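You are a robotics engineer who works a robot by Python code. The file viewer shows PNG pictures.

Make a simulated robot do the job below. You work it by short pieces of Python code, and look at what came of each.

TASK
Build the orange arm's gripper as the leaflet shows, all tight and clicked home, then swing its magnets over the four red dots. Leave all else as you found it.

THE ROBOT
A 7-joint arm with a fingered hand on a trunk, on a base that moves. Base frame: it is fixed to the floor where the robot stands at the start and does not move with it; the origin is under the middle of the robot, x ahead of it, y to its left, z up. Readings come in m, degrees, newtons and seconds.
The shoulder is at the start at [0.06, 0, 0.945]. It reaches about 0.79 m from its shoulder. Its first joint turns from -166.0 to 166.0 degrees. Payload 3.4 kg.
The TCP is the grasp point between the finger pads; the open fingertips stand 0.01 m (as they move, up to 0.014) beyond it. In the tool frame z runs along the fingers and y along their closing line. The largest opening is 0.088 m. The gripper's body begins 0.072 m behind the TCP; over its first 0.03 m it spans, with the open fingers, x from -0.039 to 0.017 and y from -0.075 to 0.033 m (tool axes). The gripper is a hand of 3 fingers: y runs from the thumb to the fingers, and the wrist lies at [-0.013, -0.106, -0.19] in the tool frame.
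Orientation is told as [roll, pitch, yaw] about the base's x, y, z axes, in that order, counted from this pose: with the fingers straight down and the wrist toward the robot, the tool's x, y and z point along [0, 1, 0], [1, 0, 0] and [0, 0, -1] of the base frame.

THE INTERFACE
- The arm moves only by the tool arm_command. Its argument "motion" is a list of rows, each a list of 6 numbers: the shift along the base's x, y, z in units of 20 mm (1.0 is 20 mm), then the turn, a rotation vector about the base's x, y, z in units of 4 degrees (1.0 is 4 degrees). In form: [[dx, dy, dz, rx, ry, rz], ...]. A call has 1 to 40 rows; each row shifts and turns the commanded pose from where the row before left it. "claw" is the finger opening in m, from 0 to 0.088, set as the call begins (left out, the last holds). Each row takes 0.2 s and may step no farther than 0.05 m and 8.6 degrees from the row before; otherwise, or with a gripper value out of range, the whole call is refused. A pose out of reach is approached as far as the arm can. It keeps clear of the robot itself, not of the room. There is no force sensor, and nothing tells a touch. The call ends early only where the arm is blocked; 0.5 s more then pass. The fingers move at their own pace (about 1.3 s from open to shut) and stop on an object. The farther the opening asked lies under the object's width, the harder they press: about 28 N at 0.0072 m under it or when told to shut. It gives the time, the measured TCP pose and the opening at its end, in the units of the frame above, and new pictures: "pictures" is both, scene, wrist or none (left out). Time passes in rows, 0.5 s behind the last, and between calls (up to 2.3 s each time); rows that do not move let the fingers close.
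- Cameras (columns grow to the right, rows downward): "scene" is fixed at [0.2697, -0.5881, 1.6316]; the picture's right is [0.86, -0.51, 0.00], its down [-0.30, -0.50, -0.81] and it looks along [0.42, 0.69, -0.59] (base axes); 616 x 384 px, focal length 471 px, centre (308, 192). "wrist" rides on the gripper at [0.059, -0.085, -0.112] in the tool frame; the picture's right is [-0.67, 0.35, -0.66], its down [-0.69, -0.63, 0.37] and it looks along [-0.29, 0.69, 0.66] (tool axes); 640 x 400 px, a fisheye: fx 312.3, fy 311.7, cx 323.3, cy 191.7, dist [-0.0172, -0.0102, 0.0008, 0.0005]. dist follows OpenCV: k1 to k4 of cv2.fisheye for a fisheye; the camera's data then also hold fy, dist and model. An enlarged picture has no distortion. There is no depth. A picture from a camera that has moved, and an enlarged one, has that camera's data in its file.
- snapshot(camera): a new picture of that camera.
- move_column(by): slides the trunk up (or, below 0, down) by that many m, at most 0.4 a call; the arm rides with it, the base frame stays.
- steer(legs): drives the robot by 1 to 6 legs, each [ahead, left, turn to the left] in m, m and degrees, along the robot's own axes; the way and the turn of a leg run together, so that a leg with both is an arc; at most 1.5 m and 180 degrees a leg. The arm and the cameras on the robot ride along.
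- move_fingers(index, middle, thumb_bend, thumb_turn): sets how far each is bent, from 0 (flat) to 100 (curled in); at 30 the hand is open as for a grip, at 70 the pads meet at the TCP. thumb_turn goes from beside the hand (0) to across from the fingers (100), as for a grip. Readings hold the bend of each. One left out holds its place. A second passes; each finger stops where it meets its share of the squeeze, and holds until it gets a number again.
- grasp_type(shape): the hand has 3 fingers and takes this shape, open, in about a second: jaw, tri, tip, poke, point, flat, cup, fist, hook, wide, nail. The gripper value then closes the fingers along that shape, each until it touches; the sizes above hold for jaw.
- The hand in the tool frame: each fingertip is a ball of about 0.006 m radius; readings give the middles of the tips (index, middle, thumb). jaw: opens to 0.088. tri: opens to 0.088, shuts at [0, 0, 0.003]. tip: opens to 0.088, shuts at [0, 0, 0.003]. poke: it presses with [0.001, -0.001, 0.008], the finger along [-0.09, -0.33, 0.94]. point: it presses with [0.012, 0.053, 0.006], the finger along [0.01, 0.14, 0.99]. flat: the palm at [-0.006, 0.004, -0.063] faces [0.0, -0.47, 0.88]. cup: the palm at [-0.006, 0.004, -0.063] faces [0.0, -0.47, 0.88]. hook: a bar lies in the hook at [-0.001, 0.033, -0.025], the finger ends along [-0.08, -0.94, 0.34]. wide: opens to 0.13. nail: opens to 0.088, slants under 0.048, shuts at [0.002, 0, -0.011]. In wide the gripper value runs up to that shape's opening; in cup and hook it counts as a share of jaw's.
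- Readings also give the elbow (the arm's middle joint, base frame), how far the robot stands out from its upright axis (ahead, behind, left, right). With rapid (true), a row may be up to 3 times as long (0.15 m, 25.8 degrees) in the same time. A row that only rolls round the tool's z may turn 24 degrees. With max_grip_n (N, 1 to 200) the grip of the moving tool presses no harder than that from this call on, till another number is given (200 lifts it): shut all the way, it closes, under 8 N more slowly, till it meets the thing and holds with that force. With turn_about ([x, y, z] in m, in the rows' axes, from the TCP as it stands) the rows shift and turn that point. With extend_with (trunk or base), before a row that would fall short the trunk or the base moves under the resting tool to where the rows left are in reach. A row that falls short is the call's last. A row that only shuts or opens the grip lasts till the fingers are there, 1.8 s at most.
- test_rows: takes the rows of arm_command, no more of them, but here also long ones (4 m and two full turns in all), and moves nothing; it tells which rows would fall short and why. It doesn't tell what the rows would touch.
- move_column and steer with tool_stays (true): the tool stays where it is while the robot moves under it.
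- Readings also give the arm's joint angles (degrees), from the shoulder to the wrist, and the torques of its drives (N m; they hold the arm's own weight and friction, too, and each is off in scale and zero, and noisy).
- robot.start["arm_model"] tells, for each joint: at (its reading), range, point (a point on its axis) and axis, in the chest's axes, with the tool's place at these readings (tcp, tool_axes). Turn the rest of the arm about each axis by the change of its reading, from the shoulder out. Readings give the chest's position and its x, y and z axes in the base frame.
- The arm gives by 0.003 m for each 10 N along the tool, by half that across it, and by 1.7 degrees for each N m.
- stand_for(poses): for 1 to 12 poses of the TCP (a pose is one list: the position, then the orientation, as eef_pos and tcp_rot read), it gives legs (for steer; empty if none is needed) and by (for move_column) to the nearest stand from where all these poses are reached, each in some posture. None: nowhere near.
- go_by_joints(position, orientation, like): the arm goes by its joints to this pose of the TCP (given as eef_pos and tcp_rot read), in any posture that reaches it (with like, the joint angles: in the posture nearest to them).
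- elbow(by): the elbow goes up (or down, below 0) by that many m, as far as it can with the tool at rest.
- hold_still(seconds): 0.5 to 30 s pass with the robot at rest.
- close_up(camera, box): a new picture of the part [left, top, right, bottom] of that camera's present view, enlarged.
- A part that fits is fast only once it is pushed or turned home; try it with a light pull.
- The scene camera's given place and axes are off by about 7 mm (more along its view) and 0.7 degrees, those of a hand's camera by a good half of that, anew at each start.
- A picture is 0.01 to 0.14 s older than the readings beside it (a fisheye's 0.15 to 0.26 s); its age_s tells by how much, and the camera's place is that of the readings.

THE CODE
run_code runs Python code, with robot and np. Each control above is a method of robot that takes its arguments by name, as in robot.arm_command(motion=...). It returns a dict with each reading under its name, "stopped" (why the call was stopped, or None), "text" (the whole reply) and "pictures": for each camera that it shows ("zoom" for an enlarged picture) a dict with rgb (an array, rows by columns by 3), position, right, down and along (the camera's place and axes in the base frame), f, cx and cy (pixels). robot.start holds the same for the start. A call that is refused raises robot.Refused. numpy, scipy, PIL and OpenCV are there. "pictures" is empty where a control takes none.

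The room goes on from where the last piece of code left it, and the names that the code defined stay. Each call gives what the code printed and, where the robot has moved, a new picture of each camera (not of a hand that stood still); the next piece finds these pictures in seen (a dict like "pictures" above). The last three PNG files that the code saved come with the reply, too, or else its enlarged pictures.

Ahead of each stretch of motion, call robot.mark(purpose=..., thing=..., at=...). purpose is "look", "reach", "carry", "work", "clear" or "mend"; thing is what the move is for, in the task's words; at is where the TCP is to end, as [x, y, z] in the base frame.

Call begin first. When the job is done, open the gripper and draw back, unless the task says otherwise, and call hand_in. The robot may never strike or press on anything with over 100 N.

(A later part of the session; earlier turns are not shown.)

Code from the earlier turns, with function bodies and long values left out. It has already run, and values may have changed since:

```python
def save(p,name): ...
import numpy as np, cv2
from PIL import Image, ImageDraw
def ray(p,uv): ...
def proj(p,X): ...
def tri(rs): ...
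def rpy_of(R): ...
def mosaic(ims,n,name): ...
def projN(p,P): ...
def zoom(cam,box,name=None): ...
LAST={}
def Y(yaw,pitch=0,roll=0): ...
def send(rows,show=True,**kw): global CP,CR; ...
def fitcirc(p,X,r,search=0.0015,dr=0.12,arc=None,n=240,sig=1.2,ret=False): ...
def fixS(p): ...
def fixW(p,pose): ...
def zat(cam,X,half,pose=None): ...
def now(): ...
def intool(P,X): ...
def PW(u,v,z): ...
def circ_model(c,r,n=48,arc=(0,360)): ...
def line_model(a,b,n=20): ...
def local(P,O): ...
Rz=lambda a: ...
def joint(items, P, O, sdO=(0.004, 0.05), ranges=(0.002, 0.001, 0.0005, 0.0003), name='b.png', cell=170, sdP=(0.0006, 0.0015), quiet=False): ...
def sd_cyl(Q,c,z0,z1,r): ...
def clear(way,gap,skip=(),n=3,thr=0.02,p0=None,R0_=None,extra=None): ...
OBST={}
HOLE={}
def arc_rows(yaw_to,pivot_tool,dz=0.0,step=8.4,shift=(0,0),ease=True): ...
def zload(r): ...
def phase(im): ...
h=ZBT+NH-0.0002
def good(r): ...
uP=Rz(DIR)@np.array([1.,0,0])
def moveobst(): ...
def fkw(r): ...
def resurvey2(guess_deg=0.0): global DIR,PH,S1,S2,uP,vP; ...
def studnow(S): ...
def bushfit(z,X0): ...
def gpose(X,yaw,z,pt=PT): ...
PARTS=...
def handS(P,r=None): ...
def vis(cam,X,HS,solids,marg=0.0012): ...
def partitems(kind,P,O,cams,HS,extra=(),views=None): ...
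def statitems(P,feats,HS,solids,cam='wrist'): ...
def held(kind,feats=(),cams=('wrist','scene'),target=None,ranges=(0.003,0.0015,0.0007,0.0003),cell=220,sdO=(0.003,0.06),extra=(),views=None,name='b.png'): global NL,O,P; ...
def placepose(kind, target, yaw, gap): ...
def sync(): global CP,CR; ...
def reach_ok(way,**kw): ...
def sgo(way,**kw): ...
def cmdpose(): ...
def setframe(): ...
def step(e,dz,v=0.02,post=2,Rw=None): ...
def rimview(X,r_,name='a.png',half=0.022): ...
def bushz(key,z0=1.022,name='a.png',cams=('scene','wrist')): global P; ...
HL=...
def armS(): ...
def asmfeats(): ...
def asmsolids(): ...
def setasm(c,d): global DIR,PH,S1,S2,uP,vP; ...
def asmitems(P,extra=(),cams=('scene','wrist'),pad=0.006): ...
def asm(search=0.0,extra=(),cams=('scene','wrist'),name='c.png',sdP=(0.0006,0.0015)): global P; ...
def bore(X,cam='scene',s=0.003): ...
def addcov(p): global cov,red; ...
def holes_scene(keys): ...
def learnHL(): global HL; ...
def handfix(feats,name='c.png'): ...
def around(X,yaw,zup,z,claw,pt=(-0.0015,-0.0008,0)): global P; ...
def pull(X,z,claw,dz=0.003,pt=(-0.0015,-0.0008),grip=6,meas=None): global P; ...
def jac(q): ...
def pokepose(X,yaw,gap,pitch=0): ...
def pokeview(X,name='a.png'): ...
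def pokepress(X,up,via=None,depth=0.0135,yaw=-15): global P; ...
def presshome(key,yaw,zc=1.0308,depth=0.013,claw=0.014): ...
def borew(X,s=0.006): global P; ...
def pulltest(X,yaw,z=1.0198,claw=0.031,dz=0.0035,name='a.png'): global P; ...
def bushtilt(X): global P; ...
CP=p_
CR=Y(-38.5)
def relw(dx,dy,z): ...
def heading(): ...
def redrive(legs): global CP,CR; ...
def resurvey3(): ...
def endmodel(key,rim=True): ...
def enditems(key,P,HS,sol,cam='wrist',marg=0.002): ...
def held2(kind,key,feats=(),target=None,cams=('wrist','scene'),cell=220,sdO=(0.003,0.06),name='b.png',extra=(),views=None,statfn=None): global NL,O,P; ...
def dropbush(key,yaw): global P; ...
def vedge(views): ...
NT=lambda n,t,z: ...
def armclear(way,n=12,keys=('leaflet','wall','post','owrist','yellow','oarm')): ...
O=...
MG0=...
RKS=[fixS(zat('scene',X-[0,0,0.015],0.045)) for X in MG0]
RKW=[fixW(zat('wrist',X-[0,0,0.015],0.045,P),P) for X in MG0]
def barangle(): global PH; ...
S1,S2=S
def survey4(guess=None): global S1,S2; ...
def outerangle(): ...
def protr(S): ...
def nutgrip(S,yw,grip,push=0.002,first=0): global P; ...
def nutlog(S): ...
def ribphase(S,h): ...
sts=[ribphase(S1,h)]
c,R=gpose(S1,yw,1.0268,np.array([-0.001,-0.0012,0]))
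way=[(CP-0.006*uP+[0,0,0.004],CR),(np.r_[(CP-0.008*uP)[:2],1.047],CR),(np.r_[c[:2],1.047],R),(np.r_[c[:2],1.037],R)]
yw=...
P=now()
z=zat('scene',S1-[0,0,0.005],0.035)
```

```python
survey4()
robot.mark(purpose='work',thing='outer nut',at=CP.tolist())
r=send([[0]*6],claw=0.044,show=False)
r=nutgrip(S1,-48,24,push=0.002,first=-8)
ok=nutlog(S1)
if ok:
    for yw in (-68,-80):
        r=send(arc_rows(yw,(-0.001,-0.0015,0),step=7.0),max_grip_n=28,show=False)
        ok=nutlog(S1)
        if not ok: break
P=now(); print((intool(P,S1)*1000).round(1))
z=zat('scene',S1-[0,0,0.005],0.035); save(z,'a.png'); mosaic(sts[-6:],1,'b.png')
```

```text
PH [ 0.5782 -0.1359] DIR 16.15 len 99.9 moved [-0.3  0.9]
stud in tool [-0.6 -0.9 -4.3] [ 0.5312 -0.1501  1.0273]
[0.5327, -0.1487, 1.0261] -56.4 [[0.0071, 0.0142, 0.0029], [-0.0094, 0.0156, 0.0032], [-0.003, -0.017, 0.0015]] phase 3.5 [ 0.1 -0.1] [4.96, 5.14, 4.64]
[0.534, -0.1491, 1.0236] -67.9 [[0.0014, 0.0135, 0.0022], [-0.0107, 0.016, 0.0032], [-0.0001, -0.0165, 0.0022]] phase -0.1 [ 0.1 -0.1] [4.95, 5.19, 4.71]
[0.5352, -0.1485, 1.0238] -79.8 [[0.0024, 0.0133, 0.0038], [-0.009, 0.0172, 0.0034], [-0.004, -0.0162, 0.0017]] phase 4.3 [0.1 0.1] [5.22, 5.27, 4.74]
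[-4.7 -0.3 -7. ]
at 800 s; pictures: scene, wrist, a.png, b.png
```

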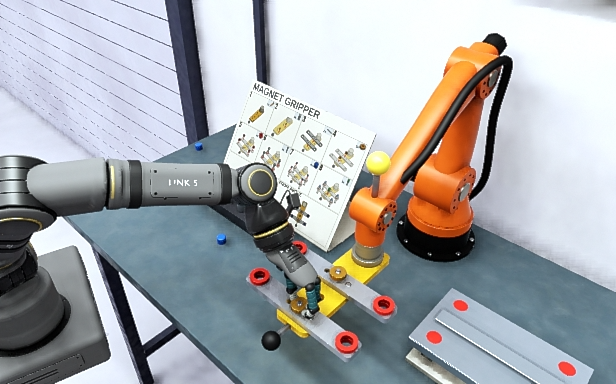

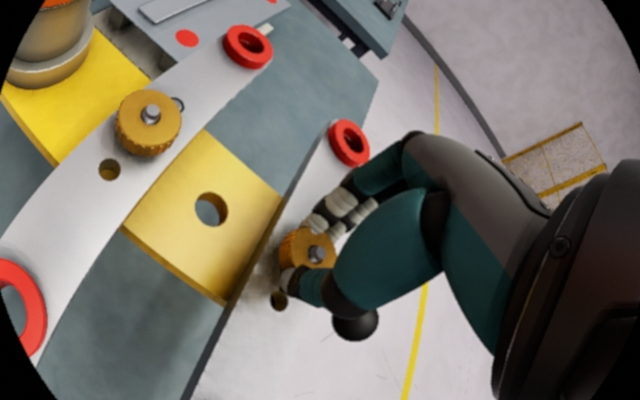

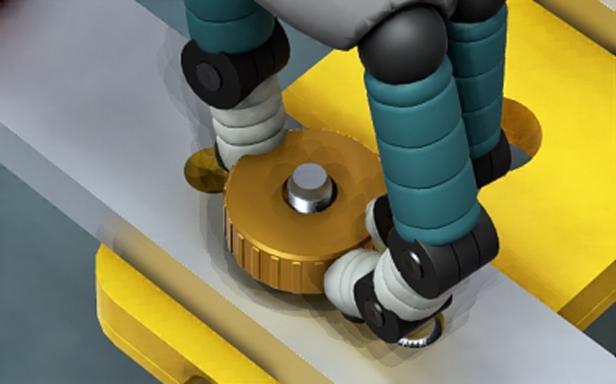

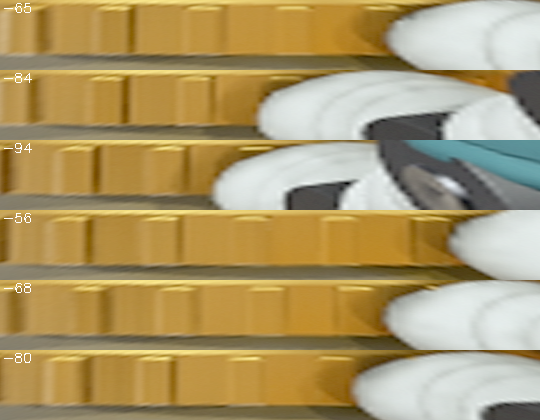

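```python
r=send([[0]*6],claw=0.044,show=False)
survey4()
r=nutgrip(S1,-52,28,push=0.002,first=0)
ok=nutlog(S1)
if ok:
    for yw in (-63,-73):
        r=send(arc_rows(yw,(-0.001,-0.0015,0),step=7.0),show=False)
        ok=nutlog(S1)
        if not ok: break
P=now(); print((intool(P,S1)*1000).round(1))
z=zat('scene',S1-[0,0,0.005],0.035); save(z,'a.png'); mosaic(sts[-6:],1,'b.png')
```

```text
PH [ 0.5782 -0.1359] DIR 16.14 len 99.9 moved [-0.  0.]
stud in tool [-0.1  0.1 -4.4] [ 0.5302 -0.1497  1.0272]
[0.5315, -0.1502, 1.026] -52.7 [[0.0046, 0.0139, 0.0043], [-0.0097, 0.0166, 0.0035], [0.0017, -0.0185, 0.0029]] phase 3.1 [0.1 0. ] [4.93, 5.15, 4.64]
[0.5367, -0.1508, 1.0291] -63.2 [[0.0062, 0.005, 0.0035], [-0.0133, 0.009, 0.0045], [0.0004, -0.0177, 0.0027]] phase 1.3 [-0.3  1.6] [4.44, 6.08, 3.57]
[-4.1 -3.8  0.2]
at 806 s; pictures: scene, wrist, a.png, b.png
```

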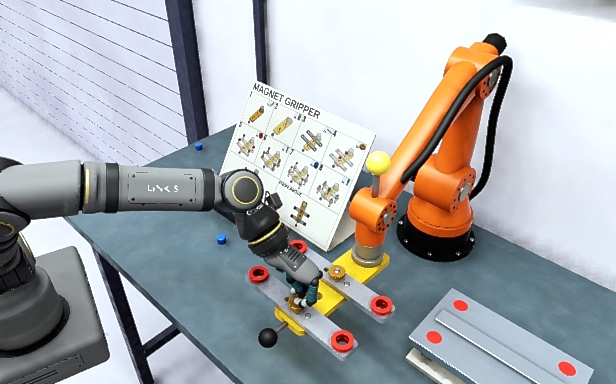

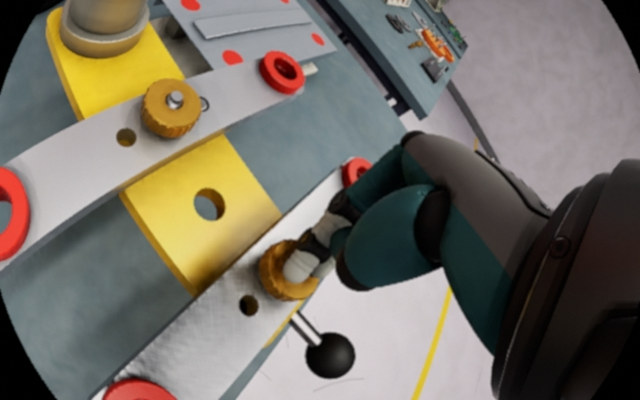

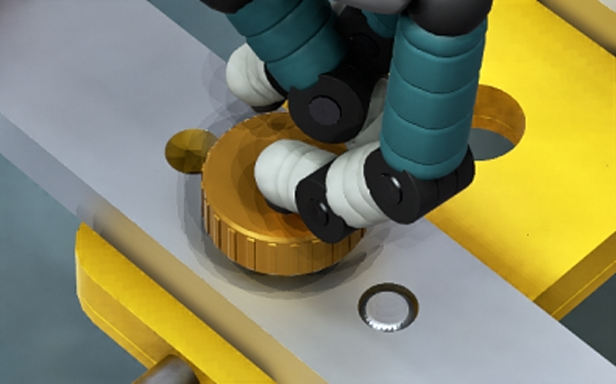

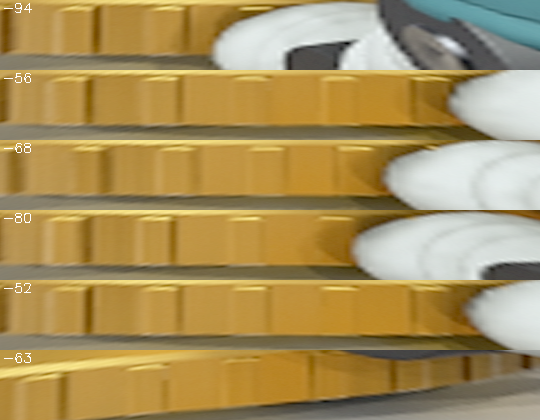

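```python
robot.mark(purpose='clear',thing='outer nut',at=(CP+[0,0,0.05]).tolist())
r=sgo([(CP+[0,0,0.010],CR),(CP+[0,0.005,0.05],Y(-45))],claw=0.044,v=0.06,blend=0.004,post=1,show=False)
P=now(); print(r['eef_pos'],r['fingertips'])
asm(search=0.012)
survey4(); a=outerangle(); print(protr(S1),protr(S2))
z=zat('scene',PW(-0.05,-0.015,1.015),0.035); z2=zat('scene',PW(0.05,-0.015,1.015),0.035); mosaic([z['rgb'],z2['rgb']],2,'a.png')
sts.append(ribphase(S1,h)); print(phase(sts[-1])); mosaic(sts[-4:],1,'b.png')
```

```text
[0.5358, -0.1461, 1.0839] [[0.0049, 0.0278, 0.0026], [-0.0089, 0.0283, 0.0038], [0.0003, -0.0275, 0.0029]]
 asm PH [ 0.5772 -0.1319] DIR 14.75 moved mm [-1.03  3.98] deg -1.39 n 6 6
 PH [ 0.5771 -0.1319] DIR 14.47 len 99.9 moved [-0.1  0. ]
 outer bar angle 0.26 [ -49.5 -100.1]
([4.76, 5.14, 4.62], array([ 0.5288, -0.1444,  1.0316])) ([4.8, 5.05, 4.53], array([ 0.6255, -0.1195,  1.0316]))
4.672190248337536
at 807 s; pictures: scene, wrist, c.png, a.png, b.png
```

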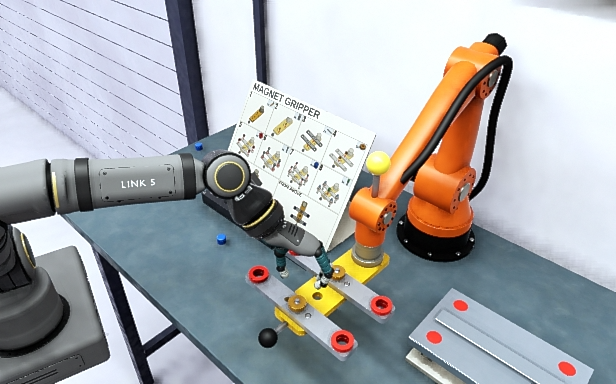

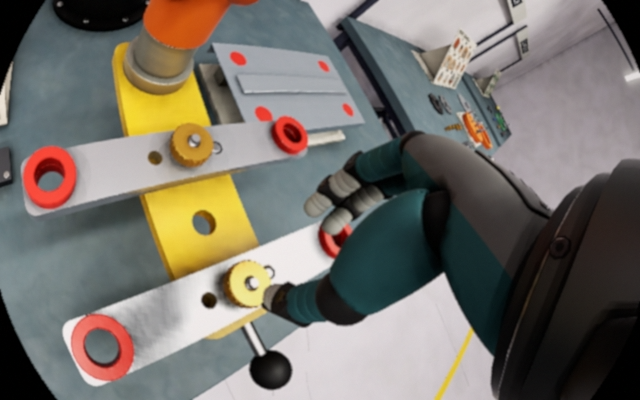

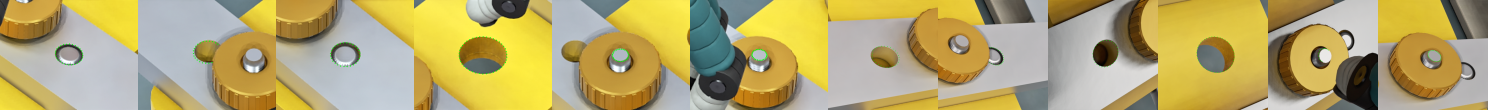

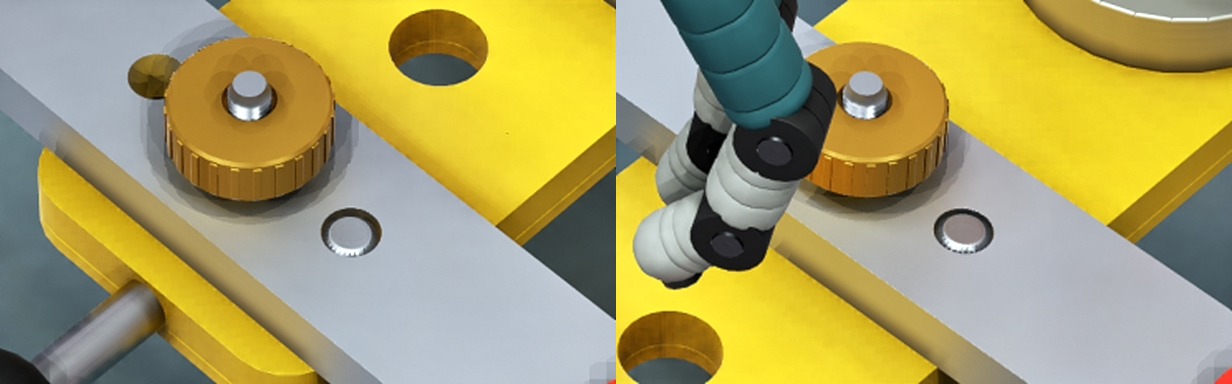

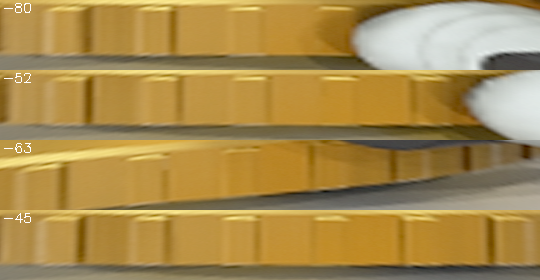

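```python
ims=[]
for k in ('ob','ib'):
    X=HOLE[k]; zs=fixS(zat('scene',X,0.012)); zw=fixW(zat('wrist',X,0.012,P),P); rs=[]
    for z in (zs,zw):
        H_,r1,im1=fitcirc(z,X,0.00535,0.001,dr=0.02)
        C,r2,im2=fitcirc(z,H_,0.0033,0.0012,dr=0.12)
        print(k,'hole r %.2f top r %.2f'%(r1*1000,r2*1000),'offset mm',((C-H_)[:2]*1000).round(2))
        rs.append(ray(z,proj(z,C+(X-H_)))); ims+= [im2]
    Xt,res=tri(rs); print('  top rel hole',((Xt-X)*1000).round(2),np.round(res,5))
    ims+=[cv2.resize(zs['rgb'][72:312,188:428],(240,240)),cv2.resize(zw['rgb'],(240,240))]
mosaic(ims,4,'a.png')
```

```text
ob hole r 5.37 top r 3.60 offset mm [-0.12 -0.01]
ob hole r 5.38 top r 3.14 offset mm [-0.38 -0.34]
  top rel hole [-0.32 -0.19  0.27] [0.0001 0.0001]
ib hole r 5.37 top r 3.64 offset mm [0.36 0.38]
ib hole r 5.36 top r 3.56 offset mm [ 0.48 -0.25]
  top rel hole [0.11 0.03 0.51] [0. 0.]
at 807 s; pictures: a.png
```

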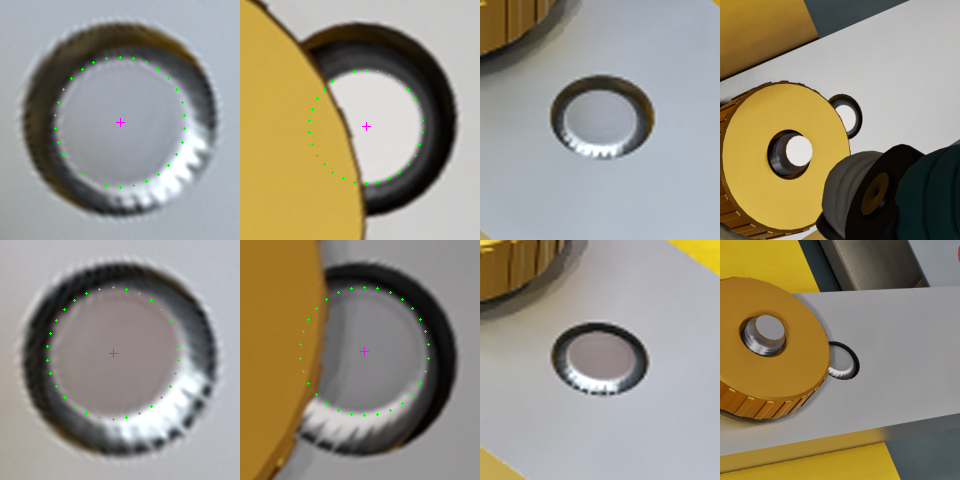

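```python
print(type(RKS),len(RKS),type(RKW),len(RKW)); print(MG0)
for z in RKS+RKW: print(z['rgb'].shape,z['position'].round(3),round(z['f']))
mosaic([z['rgb'][:,116:500] for z in RKS],5,'a.png')
mosaic([cv2.resize(z['rgb'],(384,384)) for z in RKW],5,'b.png')
```

```text
<class 'list'> 5 <class 'list'> 5
[array([0.575, 0.385, 0.95 ]), array([0.5917, 0.3333, 0.95  ]), array([0.6083, 0.2817, 0.95  ]), array([0.625, 0.23 , 0.95 ]), array([0.645, 0.175, 0.93 ])]
(384, 616, 3) [ 0.268 -0.595  1.644] 5319
(384, 616, 3) [ 0.268 -0.595  1.644] 5167
(384, 616, 3) [ 0.268 -0.595  1.644] 5024
(384, 616, 3) [ 0.268 -0.595  1.644] 4835
(384, 616, 3) [ 0.268 -0.595  1.644] 4759
(640, 640, 3) [0.37  0.232 1.187] 1010
(640, 640, 3) [0.37  0.232 1.187] 1387
(640, 640, 3) [0.37  0.232 1.187] 1766
(640, 640, 3) [0.37  0.232 1.187] 2161
(640, 640, 3) [0.37  0.232 1.187] 2388
at 807 s; pictures: a.png, b.png
```

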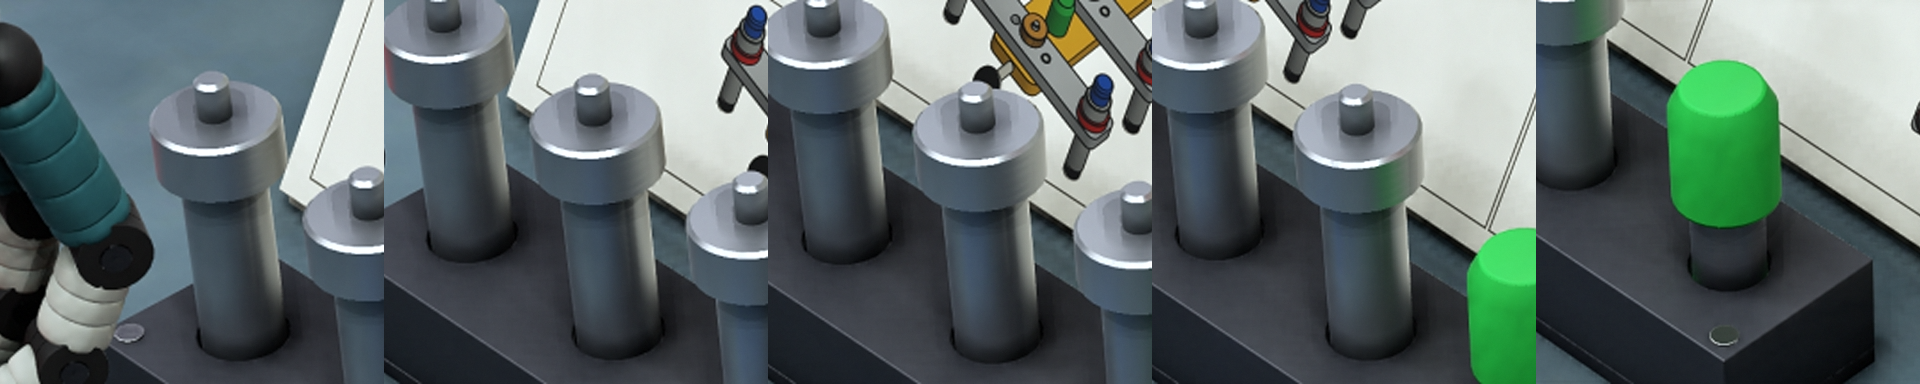

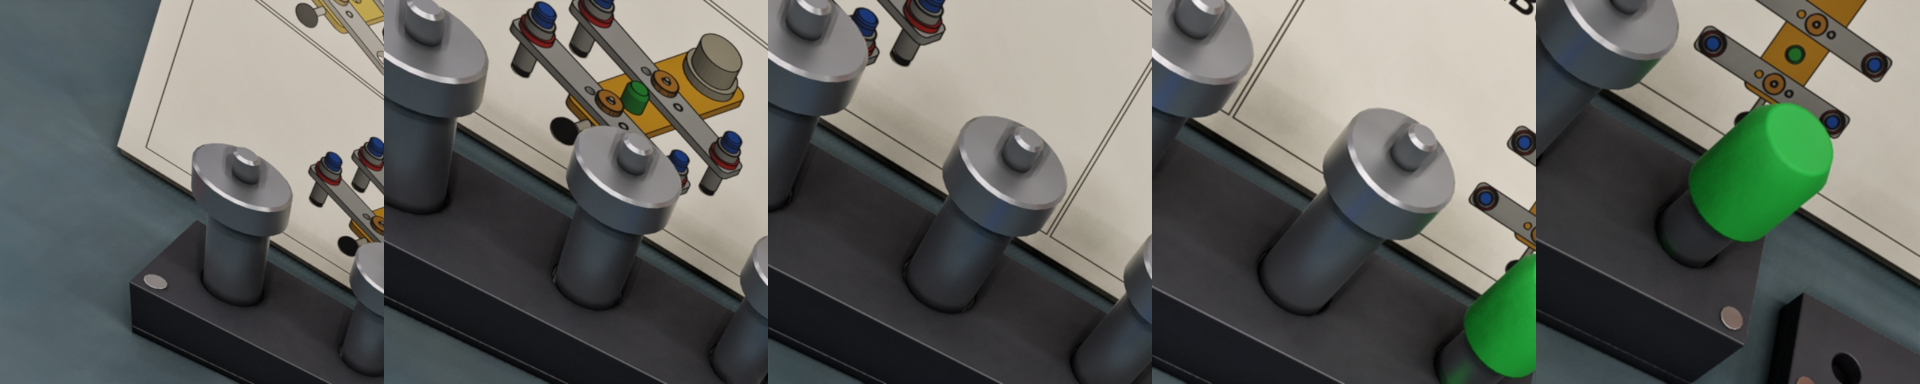

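```python
su=[(327,79),(323,81),(323,89),(319,92),(302,88)]; wu=np.array([(247,157),(251,148),(255,143),(268,138),(263,139)])*640/384
MGT=[]
for i in range(5):
    X,res=tri([ray(RKS[i],su[i]),ray(RKW[i],wu[i])]); MGT.append(X); print(i,X.round(4),np.round(res,4))
print(np.linalg.norm(np.diff(MGT,axis=0),axis=1))
def revview(z,X,ax=(0,0,1),hs=(-0.09,0.012),hw=0.025,k=8000):
    # picture resampled in the vertical plane through X that faces the camera
    d=np.array(X)-z['position']; e=np.array([d[1],-d[0],0]); e/=np.linalg.norm(e)
    A,B=np.meshgrid(np.arange(-hw,hw,1/k),np.arange(hs[1],hs[0],-1/k))
    uv=projN(z,np.array(X)+A[...,None]*e+B[...,None]*np.array(ax)).astype('f4')
    im=cv2.remap(z['rgb'],uv[...,0],uv[...,1],cv2.INTER_CUBIC); im=np.ascontiguousarray((255*(im/255.)**0.7).astype('u1'))
    for hh in np.arange(np.ceil(hs[0]*200)/200,hs[1],0.005):
        y=int((hs[1]-hh)*k); cv2.line(im,(0,y),(14 if round(hh*1000)%10==0 else 7,y),(255,0,0),1)
        if round(hh*1000)%10==0: cv2.putText(im,'%d'%round(hh*1000),(16,y+4),0,0.4,(255,0,0),1)
    for a in np.arange(-0.02,0.0201,0.005):
        x=int((a+hw)*k); cv2.line(im,(x,0),(x,14 if round(a*1000)%10==0 else 7),(255,0,0),1)
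    return im
mosaic([revview(RKS[3],MGT[3]),revview(RKW[3],MGT[3]),revview(RKS[4],MGT[4]),revview(RKW[4],MGT[4])],4,'a.png')
```

```text
0 [0.5837 0.3894 0.9616] [0.0001 0.0001]
1 [0.5986 0.3363 0.9614] [0.0006 0.0006]
2 [0.6143 0.2834 0.9612] [0.0006 0.0006]
3 [0.6294 0.2296 0.9626] [0. 0.]
4 [0.6447 0.1759 0.9456] [0.0004 0.0004]
[0.0552 0.0551 0.056  0.0583]
at 807 s; pictures: a.png
```

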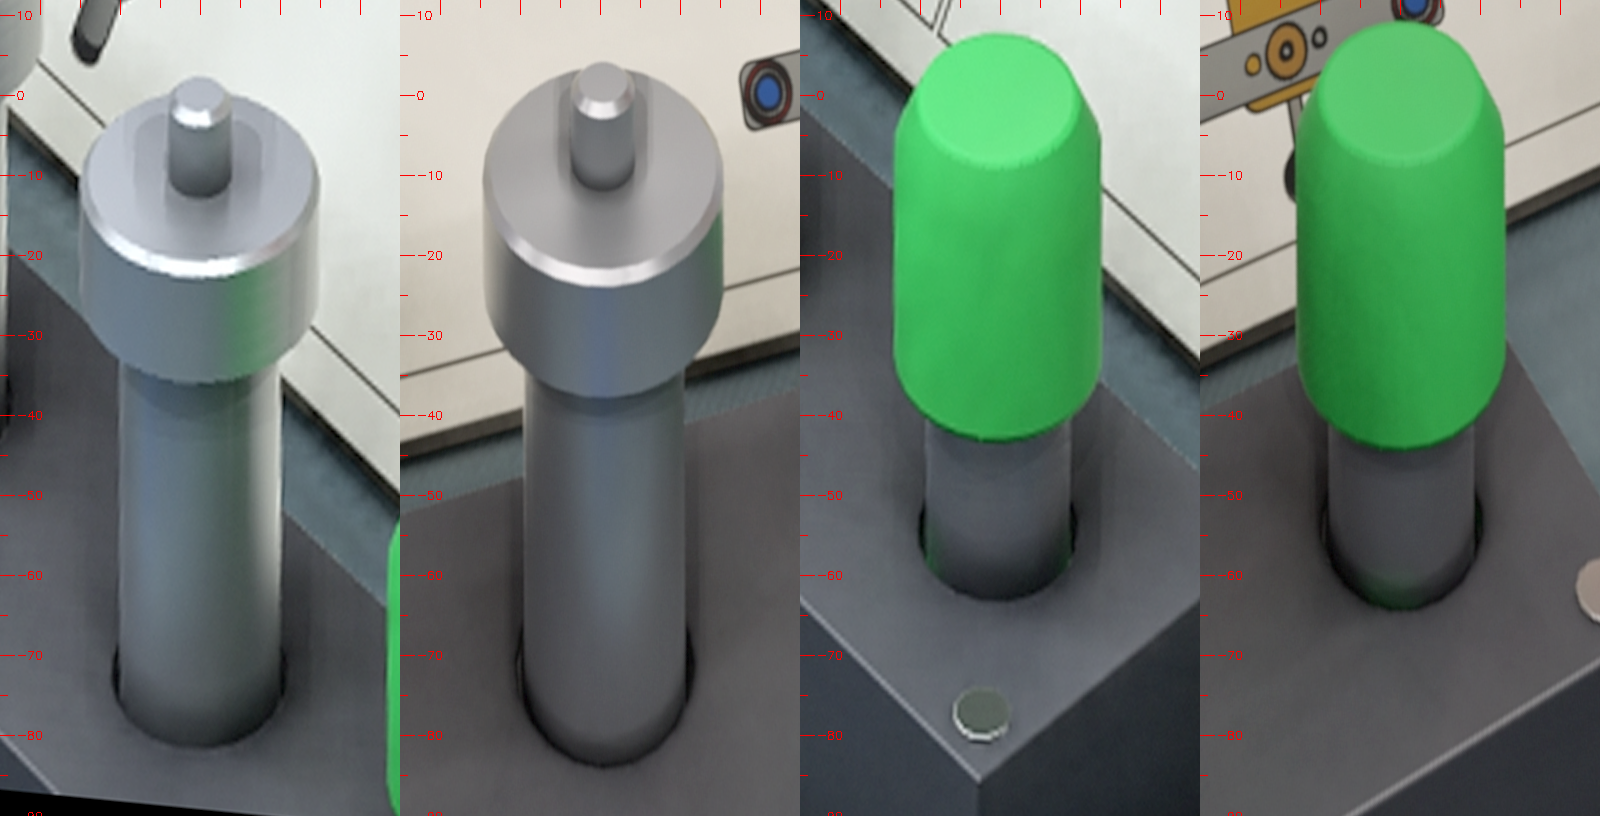

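```python
LM=0.098
PARTS['mag']=dict(cyl=[(0.004,-0.010,-0.0012),(0.015,-0.024,-0.011),(0.010,-LM+0.002,-0.024)],circ=[(0.0028,0),(0.014,-0.010),(0.015,-0.011),(0.015,-0.024)],bot=LM,mid=-0.04,half=0.055,views=[(-0.016,0.028),(-LM+0.02,0.03)])
PARTS['sensor']=dict(cyl=[(0.013,-0.033,-0.005),(0.009,-0.078,-0.033)],circ=[(0.010,0),(0.013,-0.033)],bot=0.08,mid=-0.03,half=0.045)
def revmodel(pt,O,cam,zmin=None,HS=None,extra=()):
    Qs=[];Ts=[]; cl=(cam-O[0])@O[1]; a0=np.arctan2(cl[1],cl[0]); dd=np.hypot(*cl[:2])
    for r_,h_ in pt['circ']:
        q,t=circ_model([0,0,h_],r_,max(24,int(r_*4000))); Qs.append(q); Ts.append(t)
    for r_,z0,z1 in pt['cyl']:
        for s in (1,-1):
            a=a0+s*np.arccos(r_/dd); q,t=line_model([r_*np.cos(a),r_*np.sin(a),z0],[r_*np.cos(a),r_*np.sin(a),z1],max(4,int((z1-z0)/0.0015))); Qs.append(q); Ts.append(t)
    Q=np.vstack(Qs); T=np.vstack(Ts); X=O[0]+Q@O[1].T
    ok=vis(cam,X,HS,[(O,pt['cyl'],0.0001)]+list(extra))
    if zmin: ok&=X[:,2]>zmin
    return Q[ok],T[ok]
RACK=[]; ims=[]
for i in range(5):
    pt=PARTS['mag' if i<4 else 'sensor']; O_=(MGT[i].copy(),np.eye(3))
    it=[(z,revmodel(pt,O_,z['position'],0.893),True,False) for z in (RKS[i],RKW[i])]
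    _,O_=joint(it,(np.zeros(3),np.eye(3)),O_,sdO=(0.003,0.02),name='b.png',cell=300); RACK.append(O_[0]); print(i,O_[0].round(4),np.degrees(O_[1][:2,2]).round(1)); ims.append(np.array(Image.open('b.png')))
mosaic(ims[1:],2,'b.png')
def chk(base,poses,hd=0,cz=1.075):
    q=np.array(LAST['joint angles']); out=[]
    for nm,p,yw in poses:
        R=Y(yw); wr=np.array(p)+R@[-0.013,-0.106,-0.19]; sh=np.r_[base,cz]+Rz(hd)@[0.06,0,0]
        out.append('%s %.2f'%(nm,np.linalg.norm(wr-sh)))
    print(base,out)
poses=[('m%d'%i,RACK[i]-[0,0,0.014],16) for i in range(5)]+[('m0up',RACK[0]+[0,0,0.03],16)]+[(k,np.r_[HOLE[k][:2],1.125],-10 if k[1]=='N' else 5) for k in ('iF','iN','oF','oN')]
for b in ((0.053,0.1535),(0.1435,0),(0.13,0.04),(0.12,0.08)): chk(np.array(b),poses)
```

```text
joint dP [0. 0. 0.] dO [-0.25 -0.11  0.43] [ 0.1 -0.1  0. ] res [0.08, 0.56]
0 [0.5835 0.3893 0.962 ] [-0.1 -0.1]
 joint dP [0. 0. 0.] dO [ 0.02 -0.38  1.  ] [-0.2  0.1 -0. ] res [0.08, 0.5]
1 [0.5987 0.3359 0.9624] [0.1 0.2]
 joint dP [0. 0. 0.] dO [-0.24 -0.91  1.65] [-0.1  0.   0. ] res [0.1, 0.47]
2 [0.614  0.2825 0.9629] [0.  0.1]
 joint dP [0. 0. 0.] dO [-0.27 -0.29  0.52] [-0.2  0.   0. ] res [0.08, 0.34]
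3 [0.6292 0.2293 0.9631] [0.  0.2]
 joint dP [0. 0. 0.] dO [-0.42  0.12  1.42] [-0.2 -0.2 -0. ] res [0.17, 0.12]
4 [0.6443 0.176  0.947 ] [-0.2  0.2]
[0.053  0.1535] ['m0 0.42', 'm1 0.42', 'm2 0.42', 'm3 0.42', 'm4 0.44', 'm0up 0.43', 'iF 0.49', 'iN 0.61', 'oF 0.43', 'oN 0.57']
[0.1435 0.    ] ['m0 0.45', 'm1 0.42', 'm2 0.40', 'm3 0.38', 'm4 0.37', 'm0up 0.46', 'iF 0.38', 'iN 0.47', 'oF 0.32', 'oN 0.42']
[0.13 0.04] ['m0 0.43', 'm1 0.41', 'm2 0.39', 'm3 0.38', 'm4 0.37', 'm0up 0.44', 'iF 0.40', 'iN 0.50', 'oF 0.34', 'oN 0.45']
[0.12 0.08] ['m0 0.41', 'm1 0.39', 'm2 0.38', 'm3 0.37', 'm4 0.37', 'm0up 0.42', 'iF 0.42', 'iN 0.52', 'oF 0.36', 'oN 0.48']
at 807 s; pictures: b.png
```

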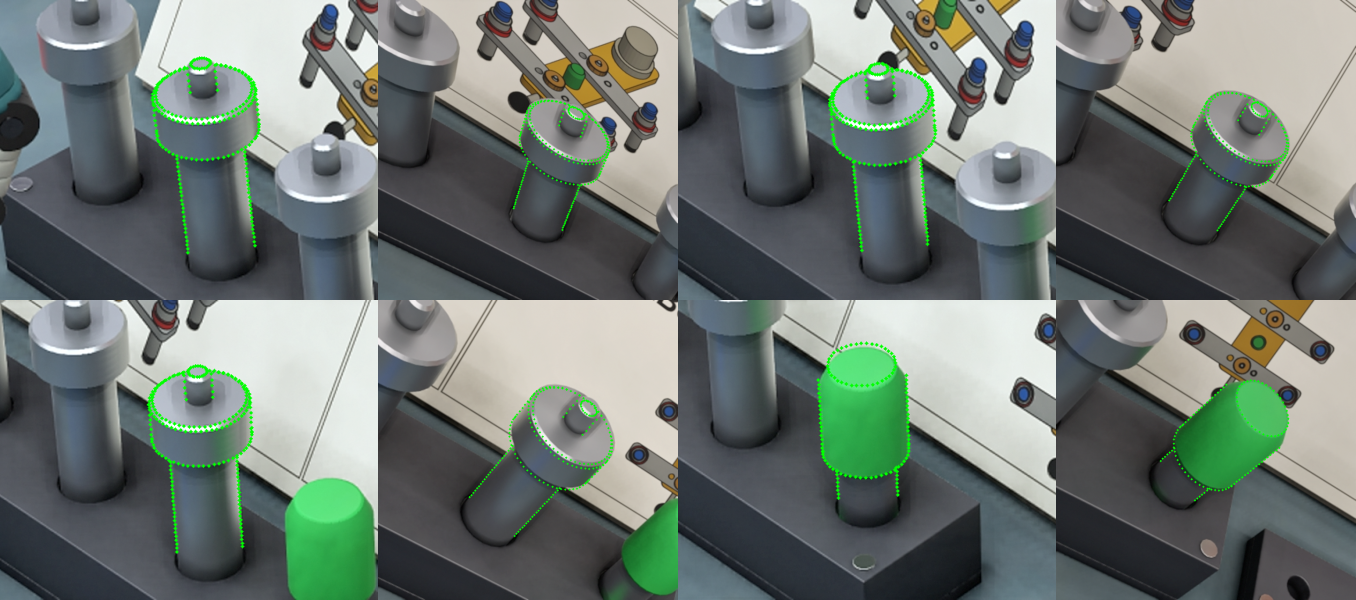

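```python
for i in range(4): RACK[i][2]=0.9627
def seepart(kind,X,zmin,view=(-0.03,0.045),cams=('wrist','scene'),sdz=0.0007,name='b.png',extra=()):
    global P,O
    P=now(); O=(np.array(X,float),np.eye(3)); HS=np.vstack([handS(P),armS()]); PARTS[kind]['zmin']=zmin
    for k in range(2):
        it=partitems(kind,P,O,['wrist'],handS(P),extra,[view])+(partitems(kind,P,O,['scene'],HS,extra,[view]) if 'scene' in cams else [])
        P2,O=joint(it,P,O,sdO=(np.array([.003,.003,sdz]),np.array([.004,.004,.004])),ranges=(0.003,0.0015,0.0007,0.0003) if k==0 else (0.001,0.0005,0.0003),cell=300,name=name,quiet=k==0)
    P=P2; print(' part',O[0].round(4),'vs guess',((O[0]-X)*1000).round(1),'in tool',(intool(P,O[0])*1000).round(1),'err',((P[0]-CP)*1000).round(1)); return O[0]
for i in range(5): OBST['rack%d'%i]=(lambda X,r_:(lambda Q:np.minimum(sd_cyl(Q,X,0.86,X[2]-0.010,r_),sd_cyl(Q,X,0.86,X[2],0.004 if r_>0.014 else 0.011))))(RACK[i].copy(),0.015 if i<4 else 0.013)
print(list(OBST))
c,R=gpose(RACK[0],16,0.979)
way=[(np.array([0.54,0.0,1.075]),Y(-22)),(np.r_[c[:2]+[-0.003,-0.04],1.015],Y(14)),(np.r_[c[:2],0.995],R),(c,R)]
clear(way,0.046); armclear(way)
robot.mark(purpose='reach',thing='magnet',at=np.r_[c[:2],0.950].tolist())
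r=sgo(way,claw=0.046,v=0.22,w=40,blend=0.03,post=1,show=False)
X=seepart('mag',RACK[0],0.893)
```

```text
['plate', 'barIn', 'studs', 'blackball', 'owrist', 'yellow', 'oarm', 'obase', 'leaflet', 'holder', 'rack', 'blank', 'barOut', 'nuts', 'wall', 'post', 'leafbase', 'rib', 'cap1', 'cap2', 'cap3', 'cap4', 'dowel', 'rack0', 'rack1', 'rack2', 'rack3', 'rack4']
clearance: []
arm clearance {} q end [-160.  -42. -114.   97.  -75.   44.   60.] elbow [0.301 0.113 1.258]
Traceback (most recent call last):
  File "code279", line 15, in <module>
    r=sgo(way,claw=0.046,v=0.22,w=40,blend=0.03,post=1,show=False)
  File "code163", line 13, in sgo
    assert not r['stopped'] and np.linalg.norm(np.array(r['eef_pos'])-CP)<0.012, r['text'][:300]
           ^^^^^^^^^^^^^^^^^^^^^^^^^^^^^^^^^^^^^^^^^^^^^^^^^^^^^^^^^^^^^^^^^^^^
AssertionError: time_s: 811.4
eef_pos: [0.5915, 0.3915, 0.9902]
tcp_rot: [0.3, -0.4, 15.8]
finger_gap: 0.0451
shape: jaw
bend: [49.0, 49.0, 49.0, 100.0]
fingertips: [[0.0052, 0.0286, 0.0031], [-0.0089, 0.0283, 0.0038], [0.0002, -0.0297, 0.0026]]
joint angles: [-159.8, -41.8, -114.2, 95.3, -73.1, 43.9, 57.7]
joint t
at 811 s; pictures: scene, wrist
```

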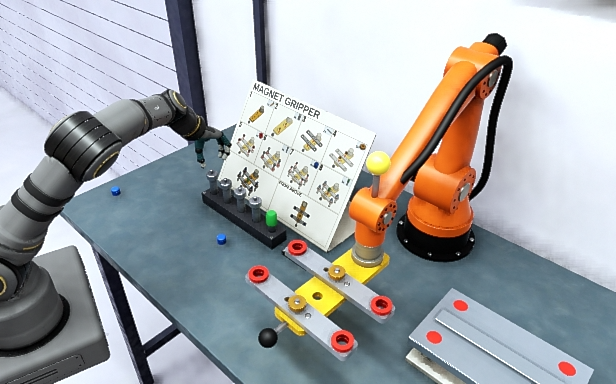

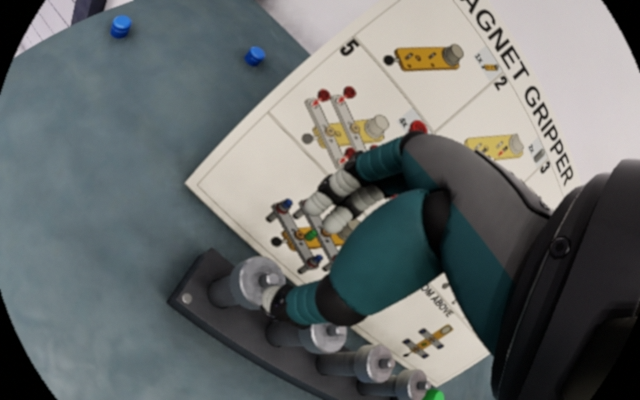

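```python
p_,R_=cmdpose(); print(p_,CP,rpy_of(R_).round(2),rpy_of(CR).round(2)); CP=p_
X=seepart('mag',RACK[0],0.893)
survey4(); resurvey3(); print({k:(np.array(v)*1000).round(1) for k,v in HL.items()})
z=zoom('scene',(225,78,385,258)); save(z,'a.png')
```

```text
[0.5881 0.3904 0.9897] [0.5838 0.3912 0.979 ] [ 1.19 -0.97 15.86] [ 0.  0. 16.]
 joint dP [-0.32  0.03 -0.5 ] dO [-0.2  -0.45  0.39] [-0.  0. -0.] res [0.04, 0.09]
 part [0.5822 0.3855 0.9647] vs guess [-1.2 -3.8  2. ] in tool [ -3.6 -10.4  24.7] err [ 3.   1.2 -0.2]
 PH [ 0.5771 -0.1319] DIR 14.47 len 99.9 moved [-0.  0.]
ia [ 0.6185 -0.0955  1.0127] [-0.36  0.02] 5.34
ib [ 0.6313 -0.1438  1.0127] [-0.04  0.12] 5.38
oa [ 0.523  -0.1203  1.0127] [ 0.63 -0.1 ] 5.33
ob [ 0.5354 -0.1687  1.0127] [ 0.35 -0.17] 5.39
PH [ 0.5771 -0.1319  1.0005] DIR 14.43 {'iF': [48.8, 99.9], 'iN': [50.4, -100.1], 'oF': [-49.4, 99.7], 'oN': [-49.5, -100.1], 'ia': [49.1, 24.9], 'ib': [49.5, -25.0], 'oa': [-49.5, 24.7], 'ob': [-49.6, -25.3]}
{'iF': array([48.8, 99.9]), 'iN': array([  50.4, -100.1]), 'oF': array([-49.4,  99.7]), 'oN': array([ -49.5, -100.1]), 'ia': array([49.1, 24.9]), 'ib': array([ 49.5, -25. ]), 'oa': array([-49.5,  24.7]), 'ob': array([-49.6, -25.3])}
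at 811 s; pictures: scene, wrist, b.png, a.png
```

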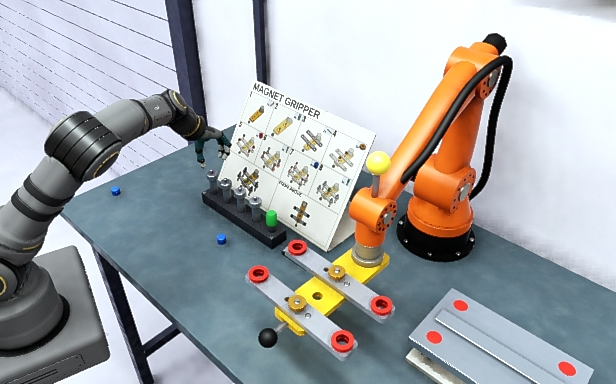

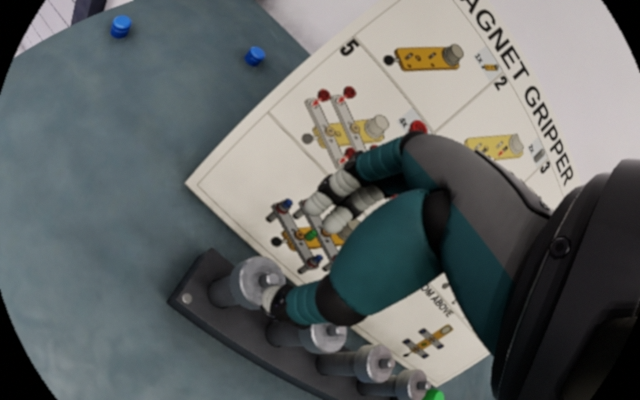

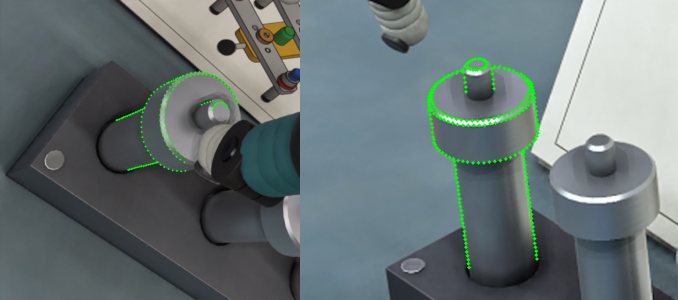

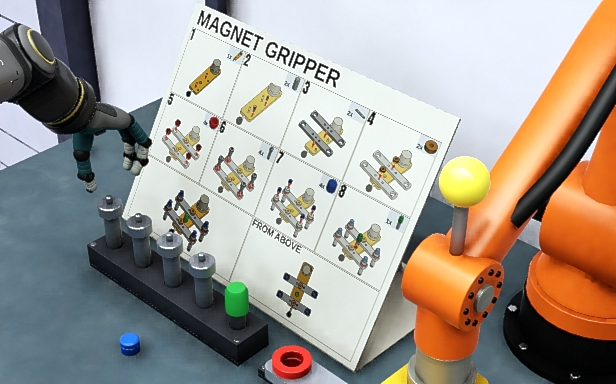

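```python
GM=np.array([-0.0012,-0.0016,-0.0127])   # stub top in the tool frame when gripped
d=P[1]@(intool(P,X)-GM); d[2]=0.9505-P[0][2]+0.001; print(d)
r=sgo([CP+[d[0],d[1],-0.012],CP+d],v=0.07,blend=0.005,post=1,show=False)
X2=seepart('mag',X,0.893,cams=('wrist',),sdz=0.002)
X3=seepart('mag',X,0.893,sdz=0.002,name='a.png')
```

```text
[-0.0077 -0.0045 -0.038 ]
 joint dP [-0.01  0.    0.03] dO [ 0.14 -0.02 -0.34] [0. 0. 0.] res [0.06]
 part [0.5815 0.3865 0.9632] vs guess [-0.7  1.1 -1.5] in tool [ -0.2   0.2 -10.6] err [0.9 0.9 0.9]
 joint dP [1.02 0.21 0.67] dO [-0.05  0.02  0.04] [-0. -0. -0.] res [0.07, 0.09]
 part [0.5826 0.3867 0.9638] vs guess [ 0.4  1.3 -0.9] in tool [ -0.2   0.2 -10.5] err [1.9 1.1 1.5]
at 813 s; pictures: scene, wrist, b.png, a.png
```

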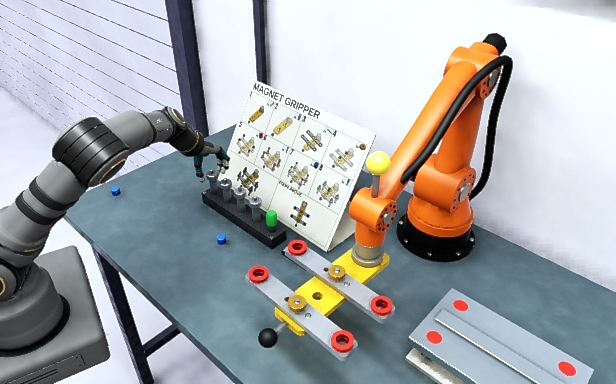

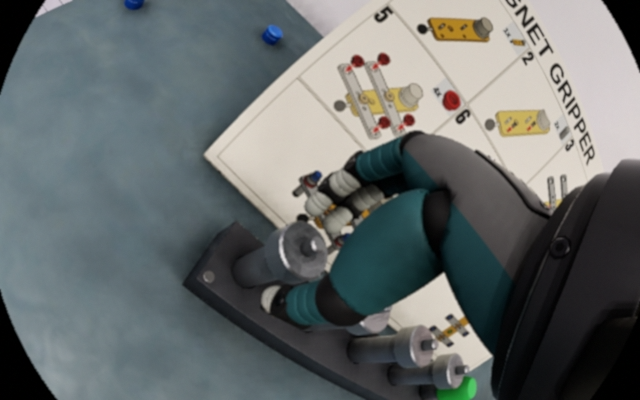

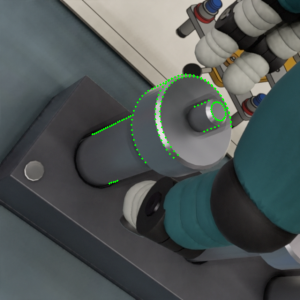

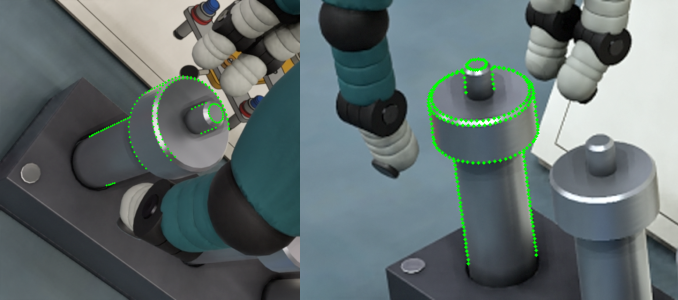

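```python
d=P[1]@(intool(P,X3)-GM)
r=send([np.r_[d/0.02,0,0,0].tolist()]+[[0]*6]*2,claw=0.0,max_grip_n=10,show=False); print(r['time_s'],r['fingertips'],r['finger_gap'])
P=now(); NL=local(P,(X3,np.eye(3))); KIND='mag'
bot=held('mag',views=[(-0.035,0.05)],cell=400,sdO=(0.002,0.03))
```

```text
814.0 [[0.0048, 0.0169, 0.0037], [-0.0093, 0.0165, 0.0035], [0.0, -0.0226, 0.0033]] 0.0236
 joint dP [-0.56 -0.06 -0.28] dO [-0.02  0.33 -0.25] [-0.  -0.2 -0. ] res [0.19, 0.11]
 top [0.5813 0.3859 0.9643] tilt deg [-0.6 -0. ] in tool [ -0.8  -2.8 -14.7] err [2.  0.2 0.1]
at 814 s; pictures: scene, wrist, b.png
```

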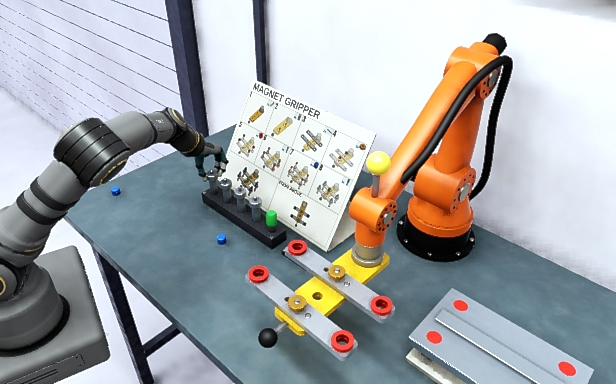

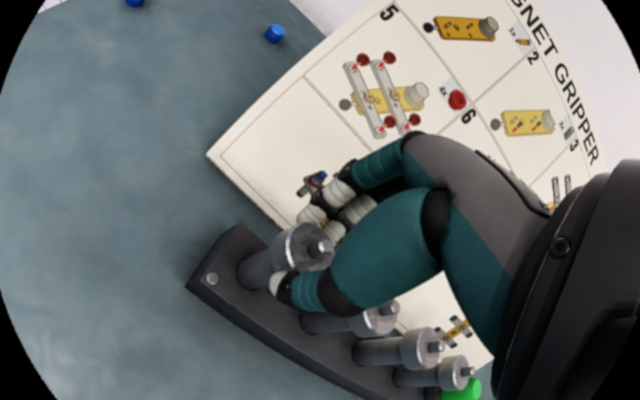

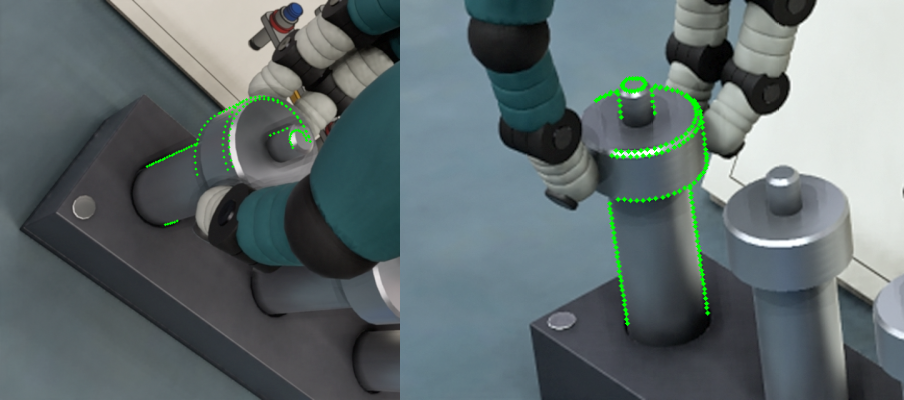

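```python
robot.mark(purpose='carry',thing='magnet',at=np.r_[HOLE['iF'][:2],1.035].tolist())
r=sgo([CP+[0,0,0.04]],v=0.05,pre=1,show=False)
r=sgo([CP+[0,0,0.085]],v=0.15,post=1,show=False); print(r['eef_pos'],r['fingertips'],r['joint torques'])
PARTS['mag']['zmin']=None
bot=held('mag',cell=300,sdO=(0.003,0.05))
zs=fixS(zat('scene',O[0]-[0,0,0.05],0.06)); zw=fixW(zat('wrist',O[0]-[0,0,0.07],0.04,P),P)
zs2=fixS(zat('scene',O[0]-[0,0,0.085],0.03))
mosaic([revview(z,O[0],O[1][:,2],hs=(-0.125,0.012),k=6000) for z in (zs,zs2,zw)],3,'a.png')
```

```text
[0.5823, 0.3873, 1.0752] [[0.0056, 0.0167, 0.0042], [-0.0093, 0.0165, 0.0035], [0.0001, -0.0194, 0.0013]] [-0.48, 7.73, 4.25, -5.19, -0.32, -0.41, -0.02]
 joint dP [-0.62 -0.22 -0.64] dO [-0.02  0.06 -0.  ] [ 0. -0.  0.] res [0.06, 0.05, 0.09, 0.13]
 top [0.5821 0.3851 1.0902] tilt deg [0.6 0.5] in tool [ -1.4  -0.4 -15. ] err [ 0.2 -0.7  0.6]
at 817 s; pictures: scene, wrist, b.png, a.png
```

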